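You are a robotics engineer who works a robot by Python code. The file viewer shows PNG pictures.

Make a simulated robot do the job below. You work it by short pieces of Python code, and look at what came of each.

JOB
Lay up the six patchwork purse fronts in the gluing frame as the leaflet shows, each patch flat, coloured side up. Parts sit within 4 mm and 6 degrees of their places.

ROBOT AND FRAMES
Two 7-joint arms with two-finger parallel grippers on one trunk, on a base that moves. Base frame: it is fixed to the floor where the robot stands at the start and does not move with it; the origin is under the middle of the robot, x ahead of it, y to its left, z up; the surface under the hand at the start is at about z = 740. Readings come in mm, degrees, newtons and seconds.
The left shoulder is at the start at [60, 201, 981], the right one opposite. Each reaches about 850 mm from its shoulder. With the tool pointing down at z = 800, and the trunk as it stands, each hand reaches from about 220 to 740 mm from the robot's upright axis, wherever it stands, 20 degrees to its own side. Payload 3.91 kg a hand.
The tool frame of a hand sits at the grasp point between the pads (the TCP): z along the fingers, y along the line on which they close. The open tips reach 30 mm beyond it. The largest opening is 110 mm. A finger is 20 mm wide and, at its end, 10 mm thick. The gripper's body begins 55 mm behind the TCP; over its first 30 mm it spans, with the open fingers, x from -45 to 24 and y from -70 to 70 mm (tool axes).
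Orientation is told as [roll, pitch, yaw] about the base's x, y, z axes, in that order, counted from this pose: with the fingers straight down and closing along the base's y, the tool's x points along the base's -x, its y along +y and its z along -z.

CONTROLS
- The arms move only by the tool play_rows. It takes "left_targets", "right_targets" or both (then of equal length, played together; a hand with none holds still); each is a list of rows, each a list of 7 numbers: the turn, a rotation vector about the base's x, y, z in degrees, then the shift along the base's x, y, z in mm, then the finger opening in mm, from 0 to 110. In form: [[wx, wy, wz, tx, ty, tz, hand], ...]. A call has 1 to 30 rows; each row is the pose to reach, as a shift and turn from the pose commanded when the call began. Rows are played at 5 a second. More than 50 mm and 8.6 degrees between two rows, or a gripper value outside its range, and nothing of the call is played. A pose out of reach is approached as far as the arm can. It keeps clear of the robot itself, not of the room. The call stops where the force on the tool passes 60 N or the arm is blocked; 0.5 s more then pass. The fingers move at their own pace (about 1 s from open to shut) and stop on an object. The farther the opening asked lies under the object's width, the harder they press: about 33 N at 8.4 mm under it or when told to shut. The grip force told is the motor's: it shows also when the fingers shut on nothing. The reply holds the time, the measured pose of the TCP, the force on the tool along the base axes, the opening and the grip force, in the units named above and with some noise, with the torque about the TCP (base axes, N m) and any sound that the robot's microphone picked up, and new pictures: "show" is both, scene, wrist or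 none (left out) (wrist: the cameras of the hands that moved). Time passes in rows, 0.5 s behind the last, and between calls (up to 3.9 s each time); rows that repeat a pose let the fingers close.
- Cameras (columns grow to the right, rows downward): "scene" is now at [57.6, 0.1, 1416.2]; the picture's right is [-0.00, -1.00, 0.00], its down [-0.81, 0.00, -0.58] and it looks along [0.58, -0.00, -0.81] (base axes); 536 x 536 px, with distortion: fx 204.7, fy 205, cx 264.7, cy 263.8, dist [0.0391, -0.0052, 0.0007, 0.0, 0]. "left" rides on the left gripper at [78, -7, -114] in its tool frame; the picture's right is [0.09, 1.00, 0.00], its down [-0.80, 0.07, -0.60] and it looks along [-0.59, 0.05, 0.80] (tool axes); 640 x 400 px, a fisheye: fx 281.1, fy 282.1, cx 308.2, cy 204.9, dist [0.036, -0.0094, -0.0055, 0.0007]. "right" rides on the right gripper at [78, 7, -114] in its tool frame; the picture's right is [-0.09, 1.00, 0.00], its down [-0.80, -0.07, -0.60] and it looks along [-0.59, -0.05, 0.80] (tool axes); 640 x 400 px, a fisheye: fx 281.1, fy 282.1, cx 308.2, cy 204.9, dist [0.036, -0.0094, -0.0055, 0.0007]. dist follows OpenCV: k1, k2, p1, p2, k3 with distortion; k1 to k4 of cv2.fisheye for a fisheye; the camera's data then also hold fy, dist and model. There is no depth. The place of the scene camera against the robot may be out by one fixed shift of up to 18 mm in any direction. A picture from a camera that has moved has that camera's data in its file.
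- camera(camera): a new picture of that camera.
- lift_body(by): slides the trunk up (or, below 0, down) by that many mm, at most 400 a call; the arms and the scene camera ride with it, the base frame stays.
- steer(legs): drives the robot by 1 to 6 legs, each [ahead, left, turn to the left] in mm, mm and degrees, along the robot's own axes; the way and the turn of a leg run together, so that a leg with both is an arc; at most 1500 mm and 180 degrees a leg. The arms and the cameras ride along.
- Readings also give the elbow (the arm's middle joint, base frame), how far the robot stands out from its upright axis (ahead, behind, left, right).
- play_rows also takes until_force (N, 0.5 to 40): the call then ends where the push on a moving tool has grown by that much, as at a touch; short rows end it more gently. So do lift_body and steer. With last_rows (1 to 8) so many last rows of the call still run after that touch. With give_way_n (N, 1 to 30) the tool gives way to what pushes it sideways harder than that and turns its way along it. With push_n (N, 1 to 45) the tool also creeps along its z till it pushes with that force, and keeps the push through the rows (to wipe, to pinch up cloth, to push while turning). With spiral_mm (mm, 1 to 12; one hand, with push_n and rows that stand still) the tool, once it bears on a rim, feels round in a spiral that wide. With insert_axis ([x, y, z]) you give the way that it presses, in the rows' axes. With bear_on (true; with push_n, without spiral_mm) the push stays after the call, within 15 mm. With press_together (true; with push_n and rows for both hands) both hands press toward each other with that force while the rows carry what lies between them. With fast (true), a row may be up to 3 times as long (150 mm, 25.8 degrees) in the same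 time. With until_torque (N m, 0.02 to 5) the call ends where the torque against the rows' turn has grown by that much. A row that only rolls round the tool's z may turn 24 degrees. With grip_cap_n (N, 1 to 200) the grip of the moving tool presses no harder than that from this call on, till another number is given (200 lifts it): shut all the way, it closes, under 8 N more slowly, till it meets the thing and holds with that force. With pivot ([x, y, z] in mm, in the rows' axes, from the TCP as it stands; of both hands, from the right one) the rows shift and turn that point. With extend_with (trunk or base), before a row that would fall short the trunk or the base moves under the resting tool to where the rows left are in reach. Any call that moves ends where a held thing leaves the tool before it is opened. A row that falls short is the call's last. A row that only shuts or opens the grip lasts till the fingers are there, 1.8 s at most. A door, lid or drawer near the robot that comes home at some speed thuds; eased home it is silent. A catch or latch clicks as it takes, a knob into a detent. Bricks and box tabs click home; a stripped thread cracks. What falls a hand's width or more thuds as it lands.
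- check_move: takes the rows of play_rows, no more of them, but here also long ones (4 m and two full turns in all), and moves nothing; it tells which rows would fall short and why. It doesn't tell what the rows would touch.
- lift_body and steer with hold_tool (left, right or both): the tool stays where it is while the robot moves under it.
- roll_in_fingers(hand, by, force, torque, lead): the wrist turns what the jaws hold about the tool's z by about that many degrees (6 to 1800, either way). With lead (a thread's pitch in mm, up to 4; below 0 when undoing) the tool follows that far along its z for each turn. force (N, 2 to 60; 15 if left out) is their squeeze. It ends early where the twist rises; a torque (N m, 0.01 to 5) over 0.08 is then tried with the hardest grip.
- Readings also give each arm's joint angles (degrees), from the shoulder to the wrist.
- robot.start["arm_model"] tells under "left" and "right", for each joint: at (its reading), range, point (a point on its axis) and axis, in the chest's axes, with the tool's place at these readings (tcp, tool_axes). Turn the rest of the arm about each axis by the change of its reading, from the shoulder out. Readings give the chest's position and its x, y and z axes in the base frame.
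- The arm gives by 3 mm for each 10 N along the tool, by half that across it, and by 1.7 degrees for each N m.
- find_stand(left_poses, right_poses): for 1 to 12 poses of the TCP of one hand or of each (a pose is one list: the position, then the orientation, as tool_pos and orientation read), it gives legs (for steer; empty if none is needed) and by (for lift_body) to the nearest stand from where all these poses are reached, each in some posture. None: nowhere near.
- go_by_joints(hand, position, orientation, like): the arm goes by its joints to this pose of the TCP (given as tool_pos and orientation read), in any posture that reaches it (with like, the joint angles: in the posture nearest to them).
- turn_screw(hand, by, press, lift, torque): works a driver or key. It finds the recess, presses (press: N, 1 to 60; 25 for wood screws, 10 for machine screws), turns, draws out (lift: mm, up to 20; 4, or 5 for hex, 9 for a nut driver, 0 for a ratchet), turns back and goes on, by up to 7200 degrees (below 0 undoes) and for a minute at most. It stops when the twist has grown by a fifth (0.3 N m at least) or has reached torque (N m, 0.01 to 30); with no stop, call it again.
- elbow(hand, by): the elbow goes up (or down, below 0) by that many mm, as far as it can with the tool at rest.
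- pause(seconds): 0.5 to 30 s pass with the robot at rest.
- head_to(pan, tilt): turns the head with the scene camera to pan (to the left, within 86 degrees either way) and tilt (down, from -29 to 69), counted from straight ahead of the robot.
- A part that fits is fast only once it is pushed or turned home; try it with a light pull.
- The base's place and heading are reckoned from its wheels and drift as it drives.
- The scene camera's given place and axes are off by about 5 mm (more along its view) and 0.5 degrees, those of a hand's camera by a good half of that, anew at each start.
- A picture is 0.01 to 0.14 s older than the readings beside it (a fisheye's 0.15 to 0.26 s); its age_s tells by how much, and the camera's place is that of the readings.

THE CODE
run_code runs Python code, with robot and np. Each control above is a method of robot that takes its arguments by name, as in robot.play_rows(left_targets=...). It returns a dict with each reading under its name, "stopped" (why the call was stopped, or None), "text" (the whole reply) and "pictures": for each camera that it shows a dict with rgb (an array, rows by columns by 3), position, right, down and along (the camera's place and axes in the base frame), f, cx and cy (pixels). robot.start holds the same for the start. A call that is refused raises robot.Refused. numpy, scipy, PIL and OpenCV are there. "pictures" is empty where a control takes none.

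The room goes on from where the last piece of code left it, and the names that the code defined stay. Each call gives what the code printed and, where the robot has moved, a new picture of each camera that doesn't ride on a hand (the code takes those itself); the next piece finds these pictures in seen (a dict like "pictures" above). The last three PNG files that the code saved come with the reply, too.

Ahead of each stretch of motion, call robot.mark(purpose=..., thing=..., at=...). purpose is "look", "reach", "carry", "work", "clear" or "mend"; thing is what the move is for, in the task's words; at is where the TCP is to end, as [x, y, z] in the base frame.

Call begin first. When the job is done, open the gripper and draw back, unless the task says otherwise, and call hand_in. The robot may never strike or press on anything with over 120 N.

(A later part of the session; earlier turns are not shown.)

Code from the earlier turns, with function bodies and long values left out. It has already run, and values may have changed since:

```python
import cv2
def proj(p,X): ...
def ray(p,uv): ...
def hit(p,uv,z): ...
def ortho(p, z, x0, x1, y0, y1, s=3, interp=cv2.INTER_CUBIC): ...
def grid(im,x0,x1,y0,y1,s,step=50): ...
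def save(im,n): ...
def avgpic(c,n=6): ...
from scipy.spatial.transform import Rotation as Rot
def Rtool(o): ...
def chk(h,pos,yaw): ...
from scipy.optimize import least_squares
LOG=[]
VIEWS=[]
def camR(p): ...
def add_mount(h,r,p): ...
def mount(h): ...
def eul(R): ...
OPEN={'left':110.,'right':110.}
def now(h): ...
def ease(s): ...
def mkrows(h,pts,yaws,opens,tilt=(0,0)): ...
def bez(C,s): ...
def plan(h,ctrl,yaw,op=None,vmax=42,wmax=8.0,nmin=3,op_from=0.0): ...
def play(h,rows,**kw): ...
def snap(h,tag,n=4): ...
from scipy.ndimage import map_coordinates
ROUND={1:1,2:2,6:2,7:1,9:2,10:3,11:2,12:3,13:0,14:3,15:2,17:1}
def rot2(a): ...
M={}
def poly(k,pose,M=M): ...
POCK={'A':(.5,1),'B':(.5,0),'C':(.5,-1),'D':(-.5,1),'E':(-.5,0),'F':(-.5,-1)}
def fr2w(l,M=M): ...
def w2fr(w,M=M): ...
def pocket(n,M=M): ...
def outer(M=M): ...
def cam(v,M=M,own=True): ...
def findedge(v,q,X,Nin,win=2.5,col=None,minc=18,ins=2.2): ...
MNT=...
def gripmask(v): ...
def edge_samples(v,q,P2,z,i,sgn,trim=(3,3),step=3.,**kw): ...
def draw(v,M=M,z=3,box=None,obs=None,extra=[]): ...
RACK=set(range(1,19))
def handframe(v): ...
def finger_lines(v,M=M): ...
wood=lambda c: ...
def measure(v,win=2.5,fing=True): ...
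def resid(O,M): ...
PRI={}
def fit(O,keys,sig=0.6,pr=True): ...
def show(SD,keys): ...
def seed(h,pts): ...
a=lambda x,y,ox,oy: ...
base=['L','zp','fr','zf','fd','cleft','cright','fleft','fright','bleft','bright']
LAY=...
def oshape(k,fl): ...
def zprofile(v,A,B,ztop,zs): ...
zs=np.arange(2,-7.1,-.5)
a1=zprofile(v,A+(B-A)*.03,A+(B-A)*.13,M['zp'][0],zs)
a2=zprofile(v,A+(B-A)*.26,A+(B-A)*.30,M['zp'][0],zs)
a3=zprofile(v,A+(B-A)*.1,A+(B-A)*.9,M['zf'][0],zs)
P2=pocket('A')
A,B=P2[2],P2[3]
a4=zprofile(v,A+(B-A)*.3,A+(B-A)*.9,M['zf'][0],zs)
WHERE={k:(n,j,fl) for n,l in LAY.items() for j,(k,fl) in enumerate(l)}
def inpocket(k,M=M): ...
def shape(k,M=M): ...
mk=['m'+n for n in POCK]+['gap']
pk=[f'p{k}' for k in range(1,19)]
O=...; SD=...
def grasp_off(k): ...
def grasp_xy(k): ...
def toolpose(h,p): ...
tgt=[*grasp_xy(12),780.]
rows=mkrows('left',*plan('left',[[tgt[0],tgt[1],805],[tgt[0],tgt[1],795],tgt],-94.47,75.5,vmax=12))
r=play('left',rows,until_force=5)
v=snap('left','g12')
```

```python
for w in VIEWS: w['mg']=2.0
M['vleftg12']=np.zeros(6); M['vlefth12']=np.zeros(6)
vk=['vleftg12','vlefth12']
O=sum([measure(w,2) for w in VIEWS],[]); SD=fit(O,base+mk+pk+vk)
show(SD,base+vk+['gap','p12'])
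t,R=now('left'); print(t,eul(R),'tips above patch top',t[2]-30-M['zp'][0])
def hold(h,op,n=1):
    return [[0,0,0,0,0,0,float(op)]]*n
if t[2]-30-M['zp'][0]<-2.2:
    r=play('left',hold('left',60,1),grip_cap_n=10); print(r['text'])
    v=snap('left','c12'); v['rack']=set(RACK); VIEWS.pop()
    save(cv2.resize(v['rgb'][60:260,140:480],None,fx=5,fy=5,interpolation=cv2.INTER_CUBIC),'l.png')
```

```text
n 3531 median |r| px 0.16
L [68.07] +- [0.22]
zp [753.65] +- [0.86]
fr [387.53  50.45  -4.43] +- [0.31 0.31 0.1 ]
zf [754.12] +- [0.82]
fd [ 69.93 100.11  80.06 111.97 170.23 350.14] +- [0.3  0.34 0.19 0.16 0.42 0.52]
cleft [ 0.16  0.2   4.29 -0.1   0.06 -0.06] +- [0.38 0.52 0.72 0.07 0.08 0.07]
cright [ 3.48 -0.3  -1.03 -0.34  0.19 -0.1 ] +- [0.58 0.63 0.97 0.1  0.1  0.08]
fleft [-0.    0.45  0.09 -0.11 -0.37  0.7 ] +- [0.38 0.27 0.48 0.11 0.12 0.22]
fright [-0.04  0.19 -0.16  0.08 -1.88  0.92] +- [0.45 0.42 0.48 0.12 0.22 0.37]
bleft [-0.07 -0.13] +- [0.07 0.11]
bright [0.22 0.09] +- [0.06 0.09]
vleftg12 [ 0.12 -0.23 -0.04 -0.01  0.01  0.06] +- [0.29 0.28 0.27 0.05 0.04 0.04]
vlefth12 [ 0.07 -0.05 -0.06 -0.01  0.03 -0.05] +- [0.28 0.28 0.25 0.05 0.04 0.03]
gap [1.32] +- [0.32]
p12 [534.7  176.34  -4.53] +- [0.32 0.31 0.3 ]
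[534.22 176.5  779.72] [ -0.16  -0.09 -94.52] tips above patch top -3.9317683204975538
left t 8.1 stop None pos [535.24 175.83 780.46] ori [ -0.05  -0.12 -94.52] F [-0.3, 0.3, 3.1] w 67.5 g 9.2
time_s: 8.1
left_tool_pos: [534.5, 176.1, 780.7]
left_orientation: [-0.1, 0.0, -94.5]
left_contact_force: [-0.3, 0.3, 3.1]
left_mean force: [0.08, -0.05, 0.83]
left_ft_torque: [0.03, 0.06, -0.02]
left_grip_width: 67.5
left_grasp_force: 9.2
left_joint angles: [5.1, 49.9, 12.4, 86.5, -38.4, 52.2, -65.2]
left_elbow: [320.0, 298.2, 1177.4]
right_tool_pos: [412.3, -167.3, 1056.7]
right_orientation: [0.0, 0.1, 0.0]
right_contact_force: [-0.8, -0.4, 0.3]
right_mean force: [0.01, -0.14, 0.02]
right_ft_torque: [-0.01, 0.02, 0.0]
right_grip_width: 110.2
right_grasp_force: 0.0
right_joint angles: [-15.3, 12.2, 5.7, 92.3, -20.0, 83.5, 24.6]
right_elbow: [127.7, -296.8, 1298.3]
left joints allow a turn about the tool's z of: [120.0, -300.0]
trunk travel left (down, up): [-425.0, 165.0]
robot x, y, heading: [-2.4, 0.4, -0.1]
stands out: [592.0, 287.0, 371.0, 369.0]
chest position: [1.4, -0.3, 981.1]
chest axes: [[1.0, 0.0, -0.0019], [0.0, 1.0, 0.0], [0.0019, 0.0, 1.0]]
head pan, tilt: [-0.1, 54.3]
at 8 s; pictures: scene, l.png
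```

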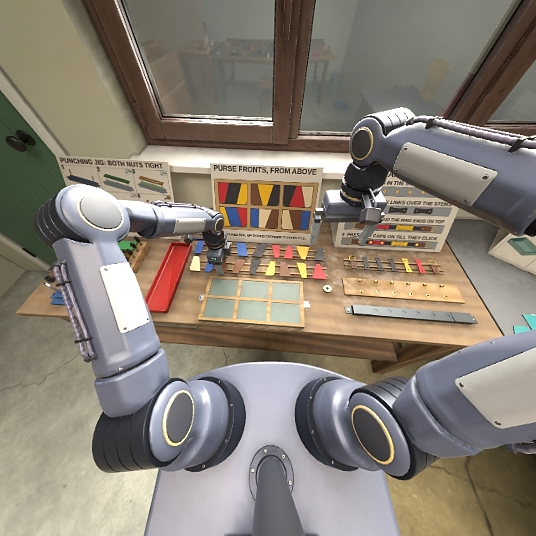

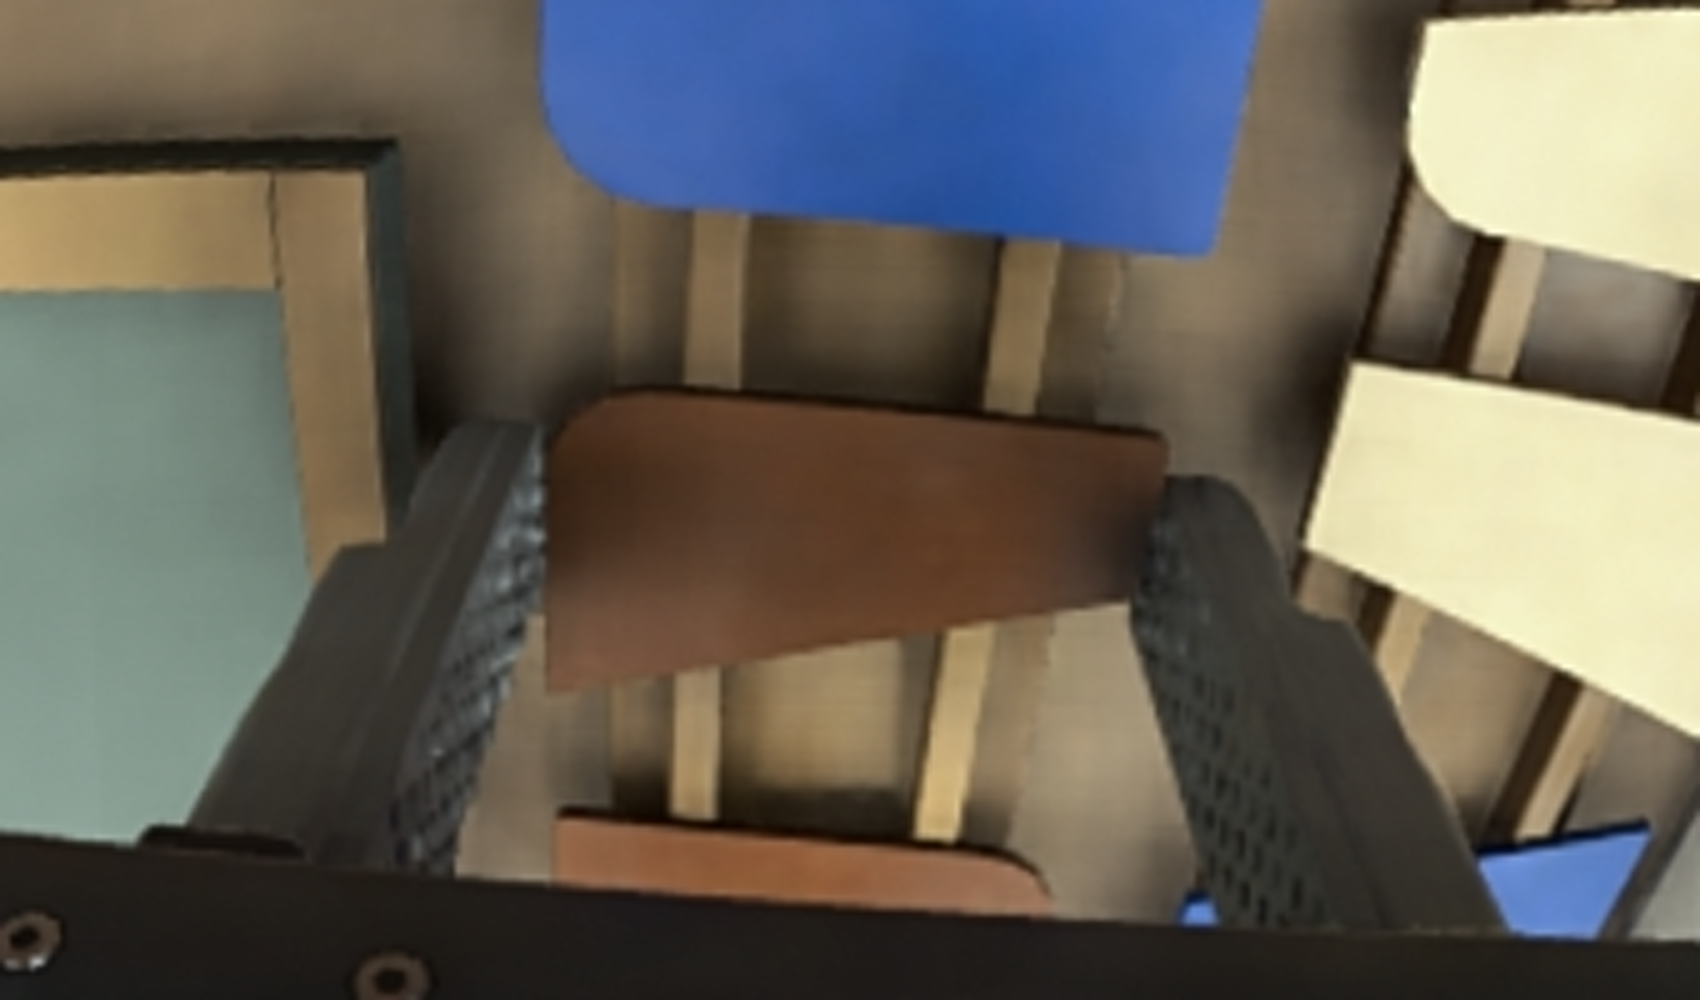

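```python
def vkey(v): return 'v'+v['hand']+v['tag']
_gm=gripmask
def gripmask(v):
    m=_gm(v)
    if v.get('held') is not None:
        P2,z=v['held']; q=cam(v); c=P2.mean(0); Pm=c+(P2-c)+np.sign((P2-c)@rot2(-4.45))@rot2(-4.45).T*2.0
        X=np.vstack([np.c_[np.linspace(Pm[i],Pm[(i+1)%4],8),np.full(8,zz)] for i in range(4) for zz in(z,z-3)])
        cv2.fillConvexPoly(m,cv2.convexHull(np.round(proj(q,X)).astype(np.int32)),1)
    return m
def localize(v,sd=(.5,.5,.5,.05,.05,.05),wins=(2.5,1.6)):
    k=vkey(v); M[k]=np.zeros(6); PRI[k]=(np.zeros(6),np.array(sd)); v['mg']=2.0
    for win in wins:
        O=measure(v,win,fing=False); SD=fit(O,[k],pr=False)
    v['O']=O; r=np.concatenate(resid(O,M))
    print(' loc',v['tag'],M[k],'+-',SD[k][:3],'n',len(r),'med',np.median(np.abs(r)).round(2))
def vtool(v):
    """true tool pose at this view, with the view's own correction"""
    t,R=toolpose(v['hand'],v); e=M.get(vkey(v),np.zeros(6)); c=cam(v,own=False)['position']; dR=Rot.from_rotvec(e[3:],degrees=True).as_matrix()
    return c+e[:3]+dR@(t-c),dR@R
def fitpatch(v,k,pose,z,ends=0.6,wins=(3,1.8),mask=None,sd=(1.,3,1.5)):
    q=cam(v); p0=np.array(pose,float); pose=p0.copy(); old=v.get('mask'); v['mask']=mask if mask is not None else np.zeros(v['rgb'].shape[:2],np.uint8)
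    b=M['b'+v['hand']][0]; rc=ROUND.get(k)
    for win in wins:
        P2=poly(k,pose); E=[]
        for i in range(4):
            trim=(11 if rc==i else 2,11 if rc==(i+1)%4 else 2)
            e=edge_samples(v,q,P2,z,i,1,trim=trim,win=win,step=2. if i%2==0 else 3.,minc=15)
            if e: E.append((i,hit(q,e[0],z)[:,:2],e[1],e[0]))
        def res(x,pri=True):
            P2=poly(k,x); r=[]
            for i,X,sc,_ in E:
                t=P2[(i+1)%4]-P2[i]; t=t/np.hypot(*t); r.append((((X-P2[i])@[-t[1],t[0]])*sc-b)*((ends if i%2==0 else 1) if pri else 1/sc))
            if not pri: return r
            d=np.r_[(x[:2]-p0[:2])@rot2(p0[2]),x[2]-p0[2]]
            return np.concatenate(r+[d/np.array(sd)*.7])
        pose=least_squares(res,pose,loss='soft_l1',f_scale=.3).x
    v['mask']=old; v['E']=E
    return pose,{e[0]:(len(r),round(float(np.median(r)),2)) for e,r in zip(E,res(pose,False))}
def topose(t,R,hp):  # in-hand pose -> world
    y=eul(R)[2]; X=t+R@[0,0,hp[3]]; return np.r_[X[:2]+rot2(y)@hp[:2],y+hp[2]],X[2]
def tohand(t,R,pose,zt):
    y=eul(R)[2]; X=t+R@[0,0,zt]; return np.r_[(pose[:2]-X[:2])@rot2(y),pose[2]-y,zt]
def target(k):
    n,j,fl=WHERE[k]; i,jj=POCK[n]; return np.r_[fr2w(inpocket(k).mean(0)+[i*M['fd'][2],jj*M['fd'][3]]),M['fr'][2]+180*fl]
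def toolfor(pose,hp):
    y=(pose[2]-hp[2]+180)%360-180; return pose[:2]-rot2(y)@hp[:2],y
RACK.discard(12); v['rack']=set(RACK)
localize(v,sd=(1,1,1,.1,.1,.1))
t,R=vtool(v); zt=t[2]-M['zp'][0]
pose,info=fitpatch(v,12,M['p12'],M['zp'][0]); HP=tohand(t,R,pose,zt); print(t,pose,info,'in hand',HP)
xy,yaw=toolfor(target(12),HP); tgt=[*xy,M['zf'][0]+30+7]; print(target(12),tgt,yaw)
robot.mark(purpose='carry',thing='brown patch to the left of the far middle pocket',at=[float(xy[0]),float(xy[1]),784.5])
rows=mkrows('left',*plan('left',[[t[0],t[1],815],[t[0],t[1],820],[xy[0],xy[1],820],[xy[0],xy[1],815],tgt],yaw,vmax=28))
r=play('left',rows); print(len(rows),r['left_tool_pos'],r['left_orientation'])
v=snap('left','a12'); v['rack']=set(RACK)
t,R=toolpose('left',v); pose,z=topose(t,R,HP); v['held']=(poly(12,pose),z)
localize(v); t,R=vtool(v); pose,z=topose(t,R,HP); pose2,info=fitpatch(v,12,pose,z); print(pose,pose2,info,'target',target(12),'in hand',tohand(t,R,pose2,HP[3]))
save(cv2.resize(v['rgb'][60:260,140:480],None,fx=5,fy=5,interpolation=cv2.INTER_CUBIC),'l.png')
save(draw(v,z=3,box=(40,0,560,260),obs=v['O'],extra=[(poly(12,pose2),z)]),'a.png')
```

```text
loc c12 [-0.94  0.28  0.02 -0.02 -0.12  0.06] +- [0.15 0.19 0.13] n 327 med 0.1
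[534.62 176.07 780.51] [534.76 175.96  -4.82] {0: (9, 0.14), 1: (22, 0.05), 2: (14, 0.14), 3: (19, 0.04)} in hand [ 0.04  0.11 89.64 26.86]
[430.06  81.11  -4.43] [np.float64(429.9494900346325), np.float64(81.16157494856984), np.float64(791.1245128899843)] -94.07565126996529
left t 10.8 stop None pos [429.23  81.73 792.  ] ori [ -0.07   0.08 -93.92] F [0.0, 0.2, -1.1] w 67.5 g 9.0
12 [428.6, 81.4, 791.2] [-0.2, 0.1, -93.9]
 loc a12 [-0.66 -0.66  0.98 -0.03  0.01 -0.01] +- [0.13 0.14 0.11] n 349 med 0.24
[428.61  80.98  -4.29] [428.33  82.62  -3.5 ] {0: (9, -0.64), 1: (23, -0.17), 2: (14, -0.55), 3: (19, -0.13)} target [430.06  81.11  -4.43] in hand [-1.57 -0.28 90.44 26.86]
at 11 s; pictures: scene, l.png, a.png
```

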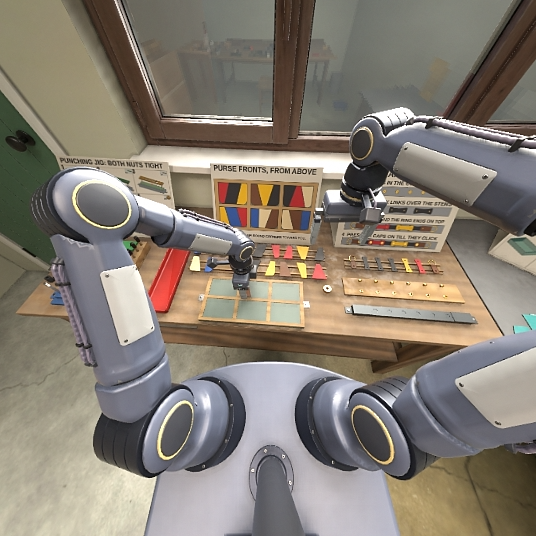

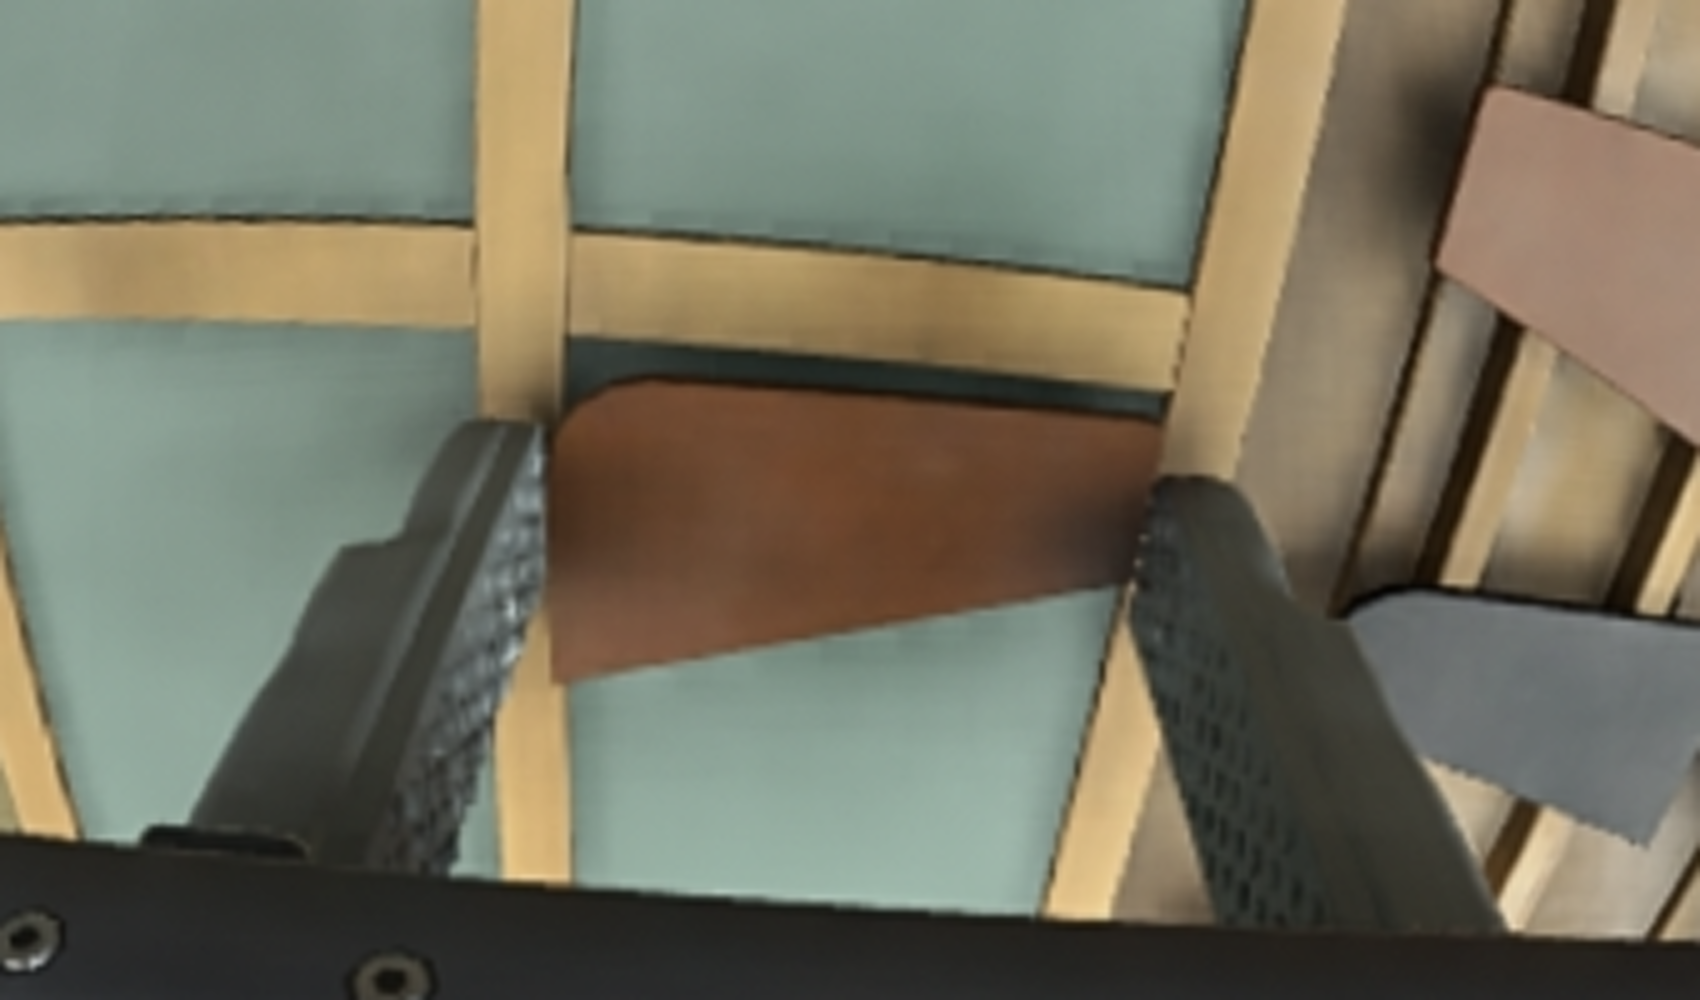

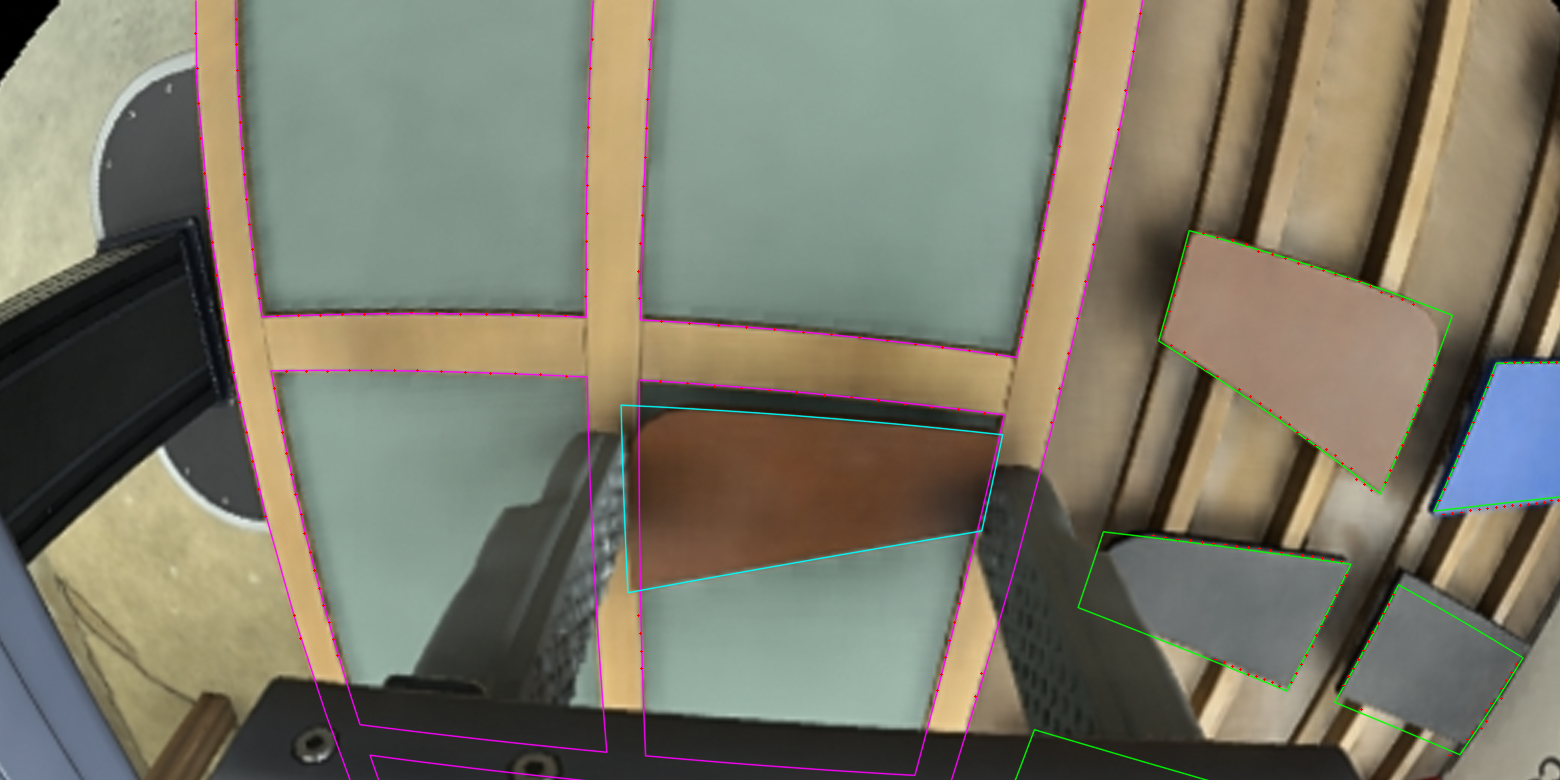

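```python
def fit6(v,k,pose,z,sd=(3,3,5,3,3,3)):
    q=cam(v); E=v['E']; b=M['b'+v['hand']][0]; S=np.c_[shape(k),np.zeros(4)]
    D=[(i,ray(q,uv)) for i,_,_,uv in E]
    def res(x):
        R=Rot.from_euler('z',pose[2]+x[5],degrees=True).as_matrix()@Rot.from_euler('xy',x[3:5],degrees=True).as_matrix()
        P3=S@R.T+np.r_[pose[:2],z]+x[:3]; c=q['position']; r=[]
        for i,d in D:
            n=np.cross(P3[i]-c,P3[(i+1)%4]-c); n/=np.linalg.norm(n); n*=-np.sign(n@(P3.mean(0)-c)); r.append(d@n*q['f']-b)
        return np.concatenate(r+[x/np.array(sd)*.4])
    s=least_squares(res,np.zeros(6),loss='soft_l1',f_scale=.3)
    return s.x,np.sqrt(np.diag(np.linalg.inv(s.jac.T@s.jac)))*.4,np.median(np.abs(s.fun))
print(fit6(v,12,pose,z)); print(fit6(v,12,pose,z,sd=(3,3,5,.01,.01,3)))
print(LOG[-1]['text'])
p2=avgpic('left',8)
g=lambda a:(255*(a/255.)**0.6).astype(np.uint8)
save(np.hstack([cv2.resize(g(p2['rgb'][125:205,225:275]),None,fx=14,fy=14,interpolation=cv2.INTER_CUBIC),cv2.resize(g(p2['rgb'][125:205,345:395]),None,fx=14,fy=14,interpolation=cv2.INTER_CUBIC)]),'l.png')
print(p2['position'],v['position'],np.abs(p2['rgb'].astype(int)-v['rgb']).mean())
```

```text
(array([-0.25,  0.53, -2.15, -0.46, -0.11,  0.84]), array([0.16, 0.19, 0.36, 0.47, 0.79, 0.4 ]), np.float64(0.11617853388132049))
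(array([-0.21,  0.65, -1.9 , -0.  ,  0.  ,  0.85]), array([0.07, 0.14, 0.25, 0.01, 0.01, 0.13]), np.float64(0.12146079084242672))
time_s: 10.8
left_tool_pos: [428.6, 81.4, 791.2]
left_orientation: [-0.2, 0.1, -93.9]
left_contact_force: [0.0, 0.2, -1.1]
left_ft_torque: [0.0, -0.03, 0.0]
left_grip_width: 67.5
left_grasp_force: 9.0
left_joint angles: [-9.1, 44.0, 11.3, 107.0, -40.7, 43.8, -42.9]
left_elbow: [293.0, 251.5, 1222.4]
right_tool_pos: [412.5, -167.5, 1056.7]
right_orientation: [0.0, 0.1, 0.0]
right_contact_force: [-0.5, 0.6, 0.1]
right_ft_torque: [0.02, 0.02, 0.01]
right_grip_width: 110.2
right_grasp_force: 0.1
right_joint angles: [-15.3, 12.2, 5.7, 92.3, -20.0, 83.5, 24.6]
right_elbow: [127.7, -296.8, 1298.3]
left joints allow a turn about the tool's z of: [150.0, -300.0]
trunk travel left (down, up): [-425.0, 165.0]
robot x, y, heading: [-2.4, 0.4, -0.1]
stands out: [487.0, 287.0, 318.0, 370.0]
chest position: [1.4, -0.5, 981.1]
chest axes: [[1.0, 0.0, -0.0019], [0.0, 1.0, 0.0002], [0.0019, -0.0002, 1.0]]
head pan, tilt: [-0.1, 54.3]
[427.4 159.6 905.8] [427.4 159.6 905.8] 5.485188802083333
at 11 s; pictures: l.png
```

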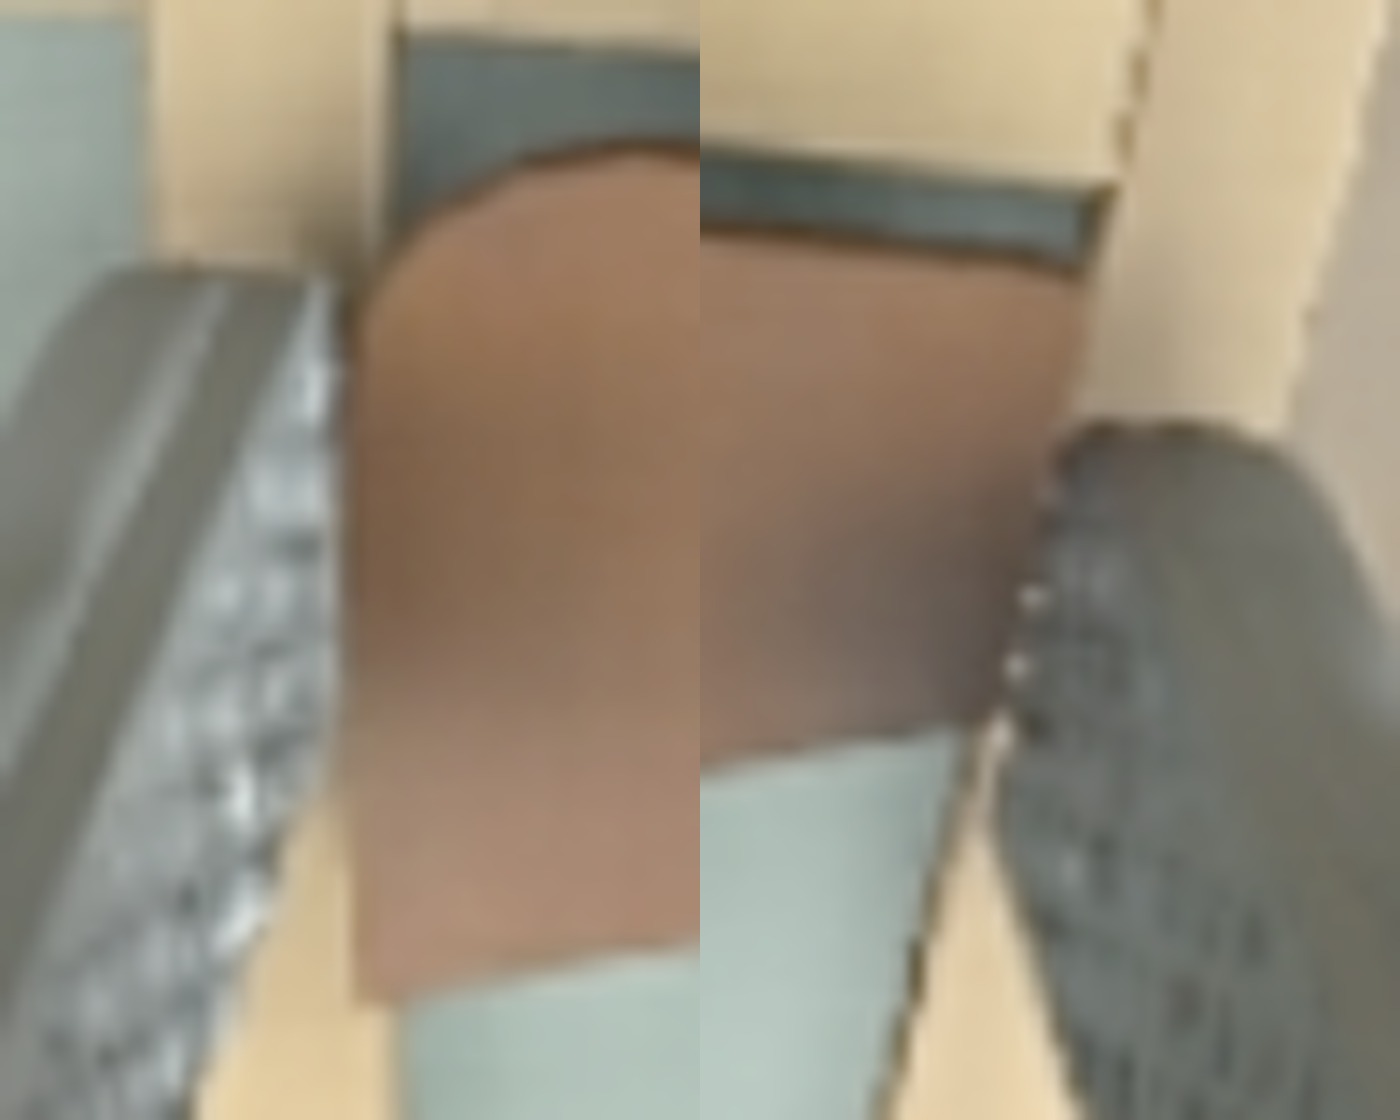

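```python
def mkview(p,h,tag):
    p['hand']=h; p['tag']=tag; p['width']=LOG[-1][h+'_grip_width']; p['rack']=set(RACK); return p
v2=mkview(p2,'left','a12b'); v2['held']=v['held']; localize(v2); t2,R2=vtool(v2); print(t2,eul(R2),t,eul(R))
pp,info=fitpatch(v2,12,pose,z-2); print(pp,info,fit6(v2,12,pose,z,sd=(3,3,5,.01,.01,3)))
for i in range(3):
    r=robot.camera(camera='left'); print(r['text'],r['taken'],r['pictures']['left']['age_s'],r['pictures']['left']['rgb'].mean())
print(v['rgb'].mean(),v['age_s'])
```

```text
loc a12b [-0.66 -0.66  0.99 -0.03  0.01 -0.01] +- [0.13 0.14 0.11] n 349 med 0.24
[428.54  81.01 793.03] [ -0.08   0.04 -93.93] [428.54  81.   793.02] [ -0.08   0.04 -93.93]
[428.45  81.59  -3.46] {0: (8, 0.04), 1: (23, 0.05), 2: (14, 0.05), 3: (19, 0.05)} (array([-0.16,  0.75, -1.74, -0.  ,  0.  ,  0.84]), array([0.07, 0.13, 0.24, 0.01, 0.01, 0.13]), np.float64(0.10141081472894123))
taken  0.175 96.87633203125
taken  0.175 97.65892838541667
taken  0.175 88.22091927083333
94.99304166666667 0.175
at 11 s; pictures: none, as the robot has not moved
```

```python
def nudge(h,d,dyaw=0,prof=(.45,.85,1,1),op=None,**kw):
    op=OPEN[h] if op is None else op
    rows=[[0,0,float(dyaw*s),*[float(x*s) for x in d],float(op)] for s in prof]
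    return play(h,rows,**kw)
def look_held(h,tag,k,hp,pic=True):
    v=snap(h,tag); v['rack']=set(RACK)
    t,R=toolpose(h,v); pose,z=topose(t,R,hp); v['held']=(poly(k,pose),z)
    localize(v); t,R=vtool(v); pose,z=topose(t,R,hp); pose2,info=fitpatch(v,k,pose,z); f6=fit6(v,k,pose,z,sd=(3,3,5,.01,.01,3))
    print(' tool',t,eul(R),'read',LOG[-1][h+'_tool_pos'],'\n patch',pose2,info,'free z',f6[0],'\n target',target(k),'in hand',tohand(t,R,pose2,hp[3]))
    if pic:
        save(cv2.resize(v['rgb'][60:260,140:480],None,fx=4,fy=4,interpolation=cv2.INTER_CUBIC),'l.png')
    return v,t,R,pose2,z
r=nudge('left',[1.6,-0.4,-4.2],-0.75)
v,t,R,pose,z=look_held('left','b12',12,HP)
```

```text
left t 11.7 stop None pos [431.03  81.59 787.41] ori [ -0.08   0.07 -95.02] F [0.9, -0.5, -0.3] w 67.5 g 8.4
 loc b12 [-0.76 -0.26 -0.12  0.    0.04  0.17] +- [0.14 0.15 0.11] n 299 med 0.34
 tool [430.42  81.34 787.29] [ -0.12   0.07 -94.85] read [431.4, 80.6, 787.4] 
 patch [430.44  82.99  -4.55] {0: (8, -0.44), 1: (23, -0.21), 2: (14, -0.47), 3: (19, -0.14)} free z [-0.01  0.79 -1.69  0.   -0.    0.83] 
 target [430.06  81.11  -4.43] in hand [-1.61 -0.06 90.3  26.86]
at 12 s; pictures: scene, l.png
```

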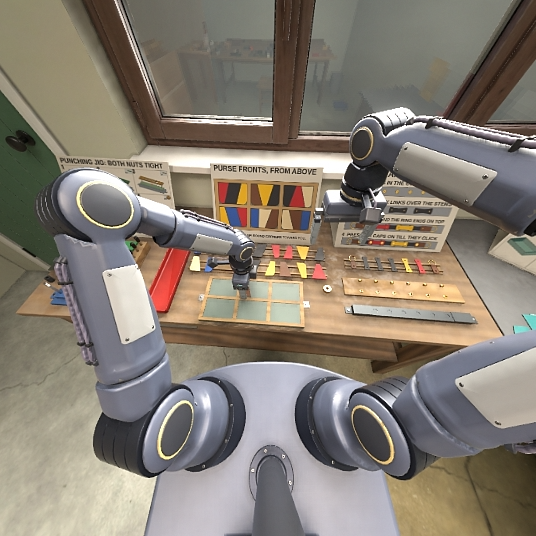

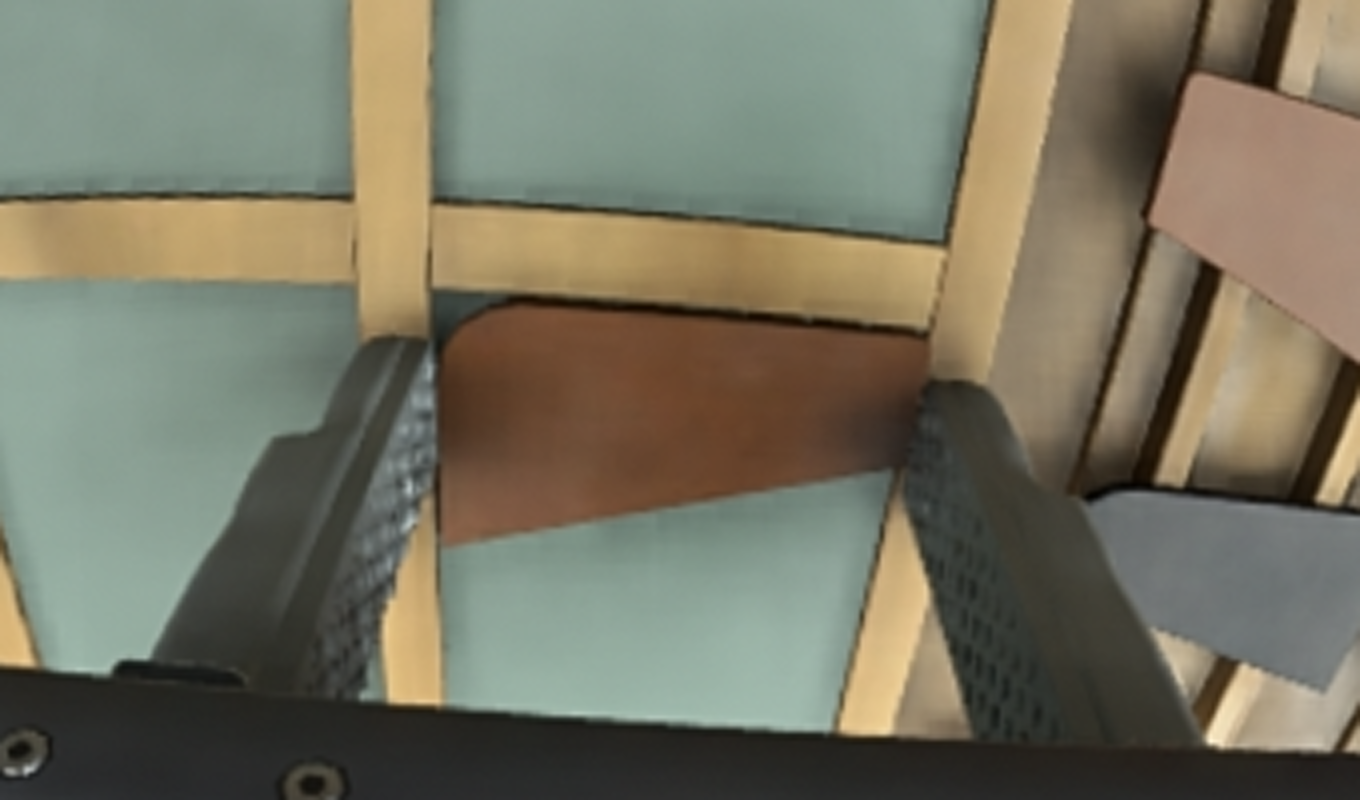

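```python
PRI['vlefta12']=(np.zeros(6),np.array([1,1,2,.1,.1,.1]))
def refit(views=None,win=2.0,extra=()):
    views=views or VIEWS
    for w in views:
        if vkey(w) not in M: M[vkey(w)]=np.zeros(6)
        if vkey(w) not in PRI: PRI[vkey(w)]=(np.zeros(6),np.array([.5,.5,.5,.07,.07,.07]))
    O=sum([measure(w,win,fing=w.get('held') is None) for w in views],[])
    SD=fit(O,base+mk+pk+[vkey(w) for w in views]+list(extra)); return O,SD
for win in (3.5,2): O,SD=refit(win=win)
show(SD,base+mk+[vkey(w) for w in VIEWS])
t,R=vtool(v); pose,z=topose(t,R,HP); print(t)
for dz in (0,1.7,3): print(dz,fitpatch(v,12,pose,z-dz))
print(fit6(v,12,pose,z,sd=(3,3,5,.01,.01,3)),target(12))
r=resid(O,M)
print([(o['kind'],o['k'],o['i'],round(float(np.median(a)),2)) for o,a in zip(O,r) if o['v'] is v])
save(draw(v,z=6,box=(190,70,450,230),obs=O),'a.png')
```

```text
n 4171 median |r| px 0.176
n 4278 median |r| px 0.17
L [67.9] +- [0.2]
zp [754.12] +- [0.87]
fr [387.75  50.7   -4.48] +- [0.38 0.4  0.09]
zf [754.65] +- [0.84]
fd [ 69.71  99.75  79.77 111.8  169.76 349.5 ] +- [0.2  0.23 0.18 0.18 0.39 0.6 ]
cleft [-0.25  0.18  4.04 -0.18  0.17 -0.15] +- [0.39 0.5  0.75 0.07 0.07 0.07]
cright [ 3.65  0.21 -0.54 -0.32  0.17 -0.12] +- [0.61 0.65 1.05 0.13 0.12 0.09]
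fleft [-0.13  0.34 -0.02 -0.18 -0.37  0.76] +- [0.4  0.33 0.48 0.11 0.13 0.23]
fright [ 0.17  0.35 -0.06  0.04 -2.73  1.05] +- [0.46 0.45 0.48 0.12 0.26 0.39]
bleft [-0.03 -0.15] +- [0.06 0.09]
bright [0.27 0.06] +- [0.06 0.07]
mA [ 12.54  30.87 -29.43 -11.01] +- [0.59 0.6  0.66 0.56]
mB [ 28.13   8.02 -29.42  -9.32] +- [0.35 0.42 0.82 0.8 ]
mC [  8.01  28.09  -7.81 -27.7 ] +- [0.37 0.62 0.34 0.33]
mD [ 29.06  10.96 -13.33 -31.03] +- [0.53 0.53 0.58 0.61]
mE [ 20.14  20.67 -26.47  -3.88] +- [0.4  0.44 0.27 0.34]
mF [ 25.05   3.09 -20.15 -20.19] +- [0.59 0.51 0.28 0.3 ]
gap [1.41] +- [0.28]
vleftstart [-0.24 -0.07  0.02  0.02  0.02 -0.08] +- [0.43 0.43 0.39 0.05 0.06 0.04]
vrightstart [-0.17  0.45  0.07  0.02 -0.    0.01] +- [0.46 0.45 0.48 0.07 0.07 0.07]
vlefth12 [ 0.19  0.04 -0.04 -0.    0.   -0.09] +- [0.27 0.27 0.25 0.05 0.04 0.04]
vleftg12 [ 0.31 -0.17  0.03 -0.02 -0.01  0.02] +- [0.26 0.26 0.26 0.05 0.04 0.04]
vlefta12 [-0.29 -0.64  1.03 -0.   -0.03 -0.18] +- [0.33 0.35 0.3  0.08 0.05 0.05]
vleftb12 [-0.33 -0.11 -0.15  0.    0.03  0.18] +- [0.3  0.29 0.28 0.05 0.04 0.04]
[430.74  81.37 787.36]
0 (array([430.73,  83.01,  -4.37]), {0: (9, -0.35), 1: (23, -0.15), 2: (14, -0.38), 3: (19, -0.1)})
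1.7 (array([430.73,  82.13,  -4.25]), {0: (7, 0.01), 1: (23, 0.04), 2: (14, 0.03), 3: (19, 0.07)})
3 (array([430.77,  81.45,  -4.25]), {0: (7, 0.25), 1: (23, 0.17), 2: (13, 0.34), 3: (19, 0.16)})
(array([-0.08,  0.86, -1.55, -0.  , -0.  ,  0.91]), array([0.08, 0.15, 0.26, 0.01, 0.01, 0.13]), np.float64(0.12429417083880082)) [430.16  81.37  -4.48]
[('p', 4, 0, -0.19), ('p', 4, 1, 0.2), ('p', 4, 2, 0.01), ('p', 4, 3, -0.25), ('p', 5, 0, 0.97), ('p', 5, 1, 0.19), ('p', 5, 2, 0.13), ('p', 5, 3, -0.16), ('p', 6, 3, 0.13), ('p', 13, 0, 0.08), ('p', 13, 1, -0.11), ('p', 13, 2, -0.18), ('p', 13, 3, -0.31), ('p', 14, 0, -0.05), ('p', 14, 1, 0.08), ('p', 14, 3, -0.0), ('f', 'A', 0, -0.2), ('f', 'A', 1, 0.09), ('f', 'A', 2, 0.31), ('f', 'B', 0, 0.29), ('f', 'B', 2, -0.6), ('f', 'D', 0, -0.08), ('f', 'D', 1, 0.39), ('f', 'D', 2, 0.2), ('f', 'E', 2, -0.19), ('f', 'E', 3, -0.29), ('o', 0, 0, -0.09), ('o', 0, 2, 0.23)]
at 12 s; pictures: a.png
```

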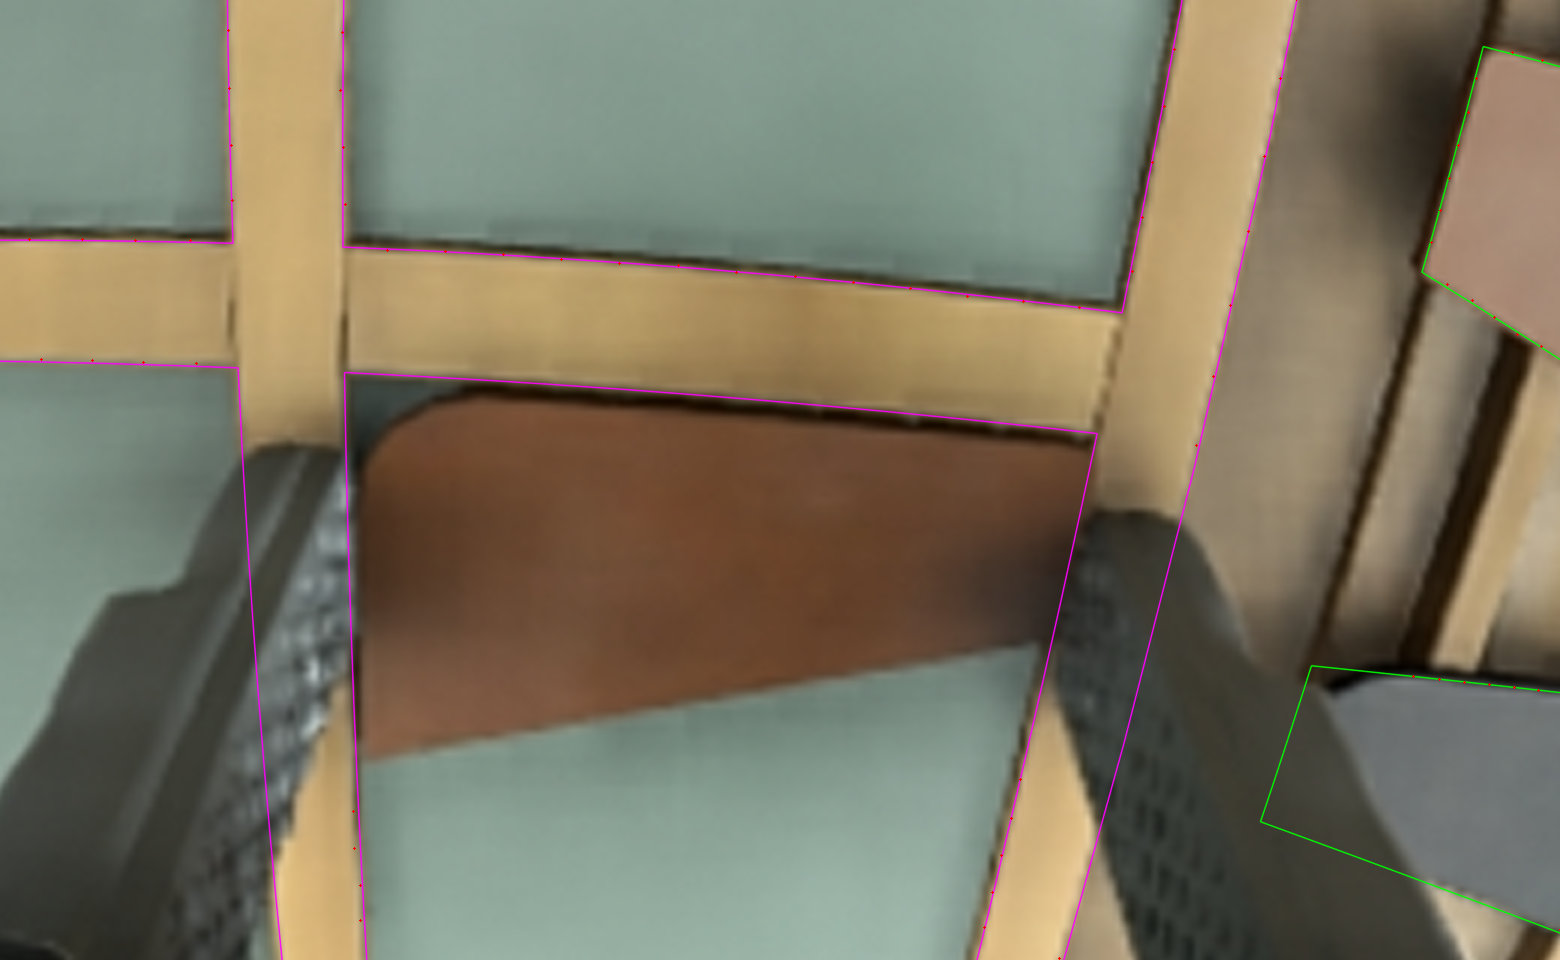

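```python
PRI['fd']=(np.array([70,100,80,112,170,350.]),np.array([.05,.05,.03,.03,1,2])); PRI['L']=(np.array([68.]),np.array([.05]))
O,SD=refit(); show(SD,['zp','zf','fr','cleft','fleft']); t,R=vtool(v); print(t)
rows=[[0,0,-.15,-.5,-.9,-float(z),60] for z in (0.3,1.0,1.7,2.3,2.9,3.4,3.9,4.4)]
r=play('left',rows,until_force=2.5); print(r['text'][:400])
v,t,R,pose,z=look_held('left','d12',12,HP)
```

```text
n 4279 median |r| px 0.171
zp [753.73] +- [0.82]
zf [754.21] +- [0.8]
fr [387.57  50.54  -4.48] +- [0.37 0.38 0.09]
cleft [-0.11  0.05  4.02 -0.18  0.15 -0.16] +- [0.37 0.5  0.75 0.07 0.07 0.07]
fleft [-0.01  0.41  0.03 -0.18 -0.37  0.75] +- [0.39 0.32 0.48 0.11 0.13 0.23]
[430.68  81.43 787.29]
left t 13.2 stop stopped in row 5 (left hand): the force on the tool changed by as much as was asked; the commanded pose now lies on the row's line, as far along as the tool got pos [429.6   79.64 786.06] ori [ -0.13  -0.01 -94.86] F [-0.5, 0.2, -0.5] w 67.5 g 9.0
time_s: 13.2
left_tool_pos: [429.1, 81.3, 785.4]
left_orientation: [-0.3, -0.1, -95.1]
left_contact_force: [-0.5, 0.2, -0.5]
left_ft_torque: [0.01, -0.01, -0.02]
left_grip_width: 67.5
left_grasp_force: 9.0
left_joint angles: [-9.0, 44.9, 11.1, 106.8, -41.3, 43.3, -43.5]
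left_elbow: [296.6, 249.1, 1217.8]
right_tool_pos: [412.4, -167.5, 1056.6]
right_orientation: [0.0, 0.1, 0.0]
right_contact_force
 loc d12 [ 0.39  0.31 -0.77  0.02 -0.06 -0.18] +- [0.12 0.13 0.1 ] n 382 med 0.23
 tool [429.86  79.98 785.27] [ -0.07   0.01 -95.04] read [429.1, 81.3, 785.4] 
 patch [429.92  81.59  -4.57] {0: (8, -0.49), 1: (23, -0.17), 2: (14, -0.38), 3: (19, -0.12)} free z [-0.04  0.86 -1.53 -0.   -0.    0.93] 
 target [430.09  81.18  -4.48] in hand [-1.61 -0.05 90.47 26.86]
at 13 s; pictures: scene, l.png
```

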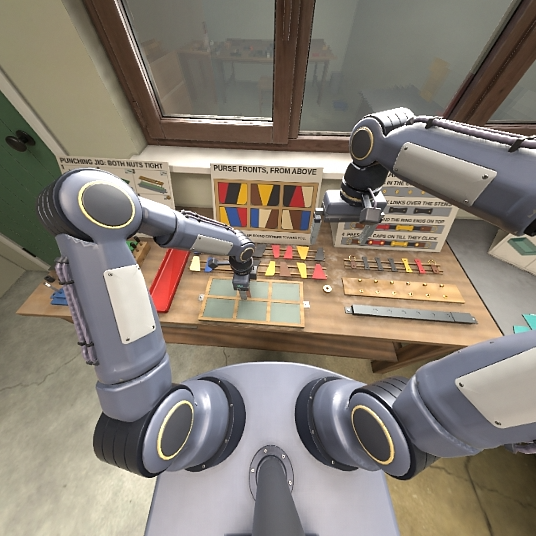

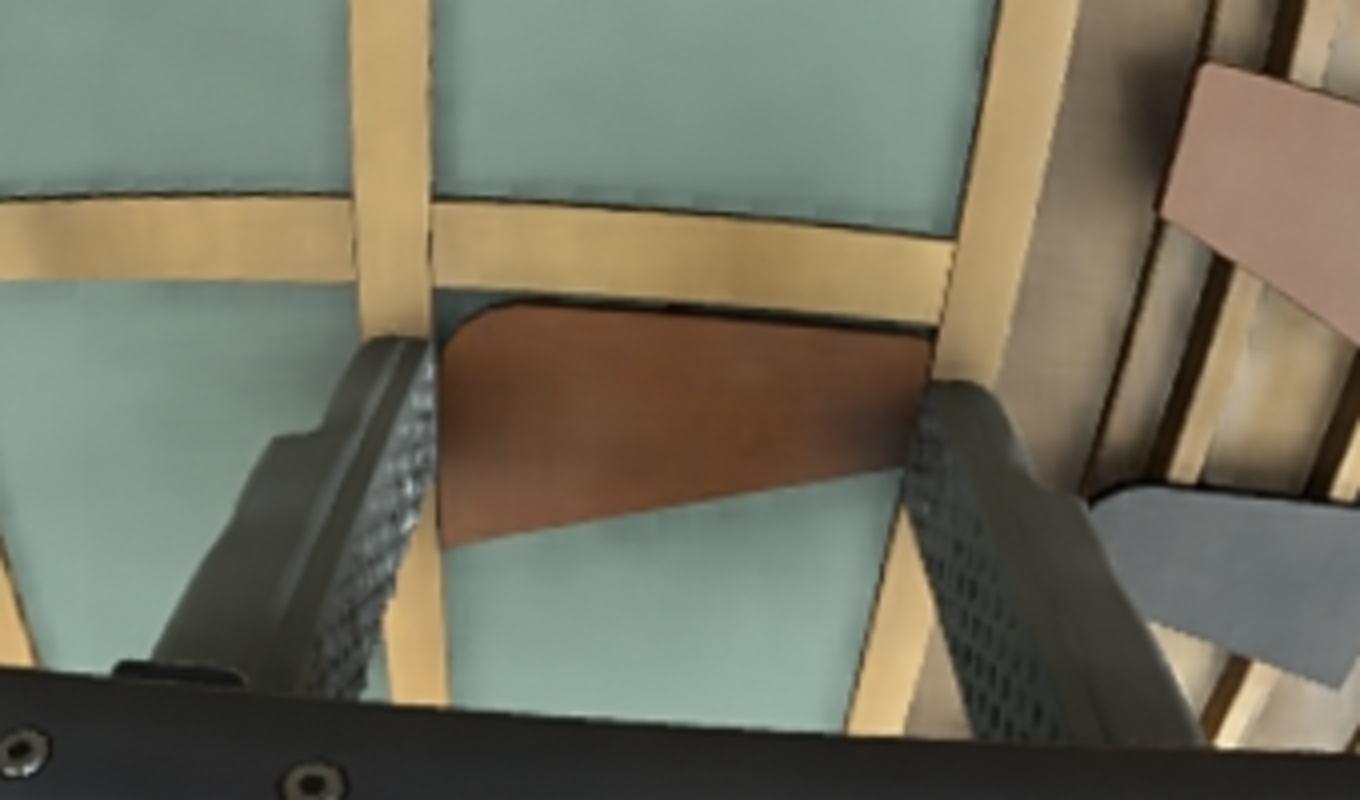

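```python
PLACED={}
def check(h,k,tag):
    v=snap(h,tag); v['rack']=set(RACK); tg=target(k); v['held']=(poly(k,tg),M['zf'][0]); localize(v); VIEWS.pop()
    pose,info=fitpatch(v,k,tg,M['zf'][0],ends=1,mask=_gm(dict(v,mg=0.5))); f6=fit6(v,k,pose,M['zf'][0])
    PLACED[k]=pose; d=(pose[:2]-tg[:2])@rot2(M['fr'][2])
    print(' placed',k,'off (fwd,left)',d,'deg',round(pose[2]-tg[2],2),info,'dz,tilt',f6[0][2:5],'+-',f6[1][2:5])
    return v
robot.mark(purpose='clear',thing='brown patch',at=[430.,80.,785.])
r=play('left',hold('left',76))
v=check('left',12,'e12')
save(cv2.resize(v['rgb'][60:260,140:480],None,fx=4,fy=4,interpolation=cv2.INTER_CUBIC),'l.png')
```

```text
left t 13.8 stop None pos [429.38  79.27 785.74] ori [ -0.13   0.01 -94.87] F [-0.8, -0.7, 0.9] w 76.2 g 0.0
 loc e12 [-0.47  0.3  -0.13  0.02 -0.03 -0.17] +- [0.12 0.14 0.1 ] n 375 med 0.21
 placed 12 off (fwd,left) [-0.64 -0.94] deg -0.12 {0: (9, 0.15), 1: (23, -0.03), 2: (14, 0.16), 3: (19, -0.0)} dz,tilt [0.6  0.54 0.4 ] +- [0.29 0.4  0.84]
at 14 s; pictures: scene, l.png
```

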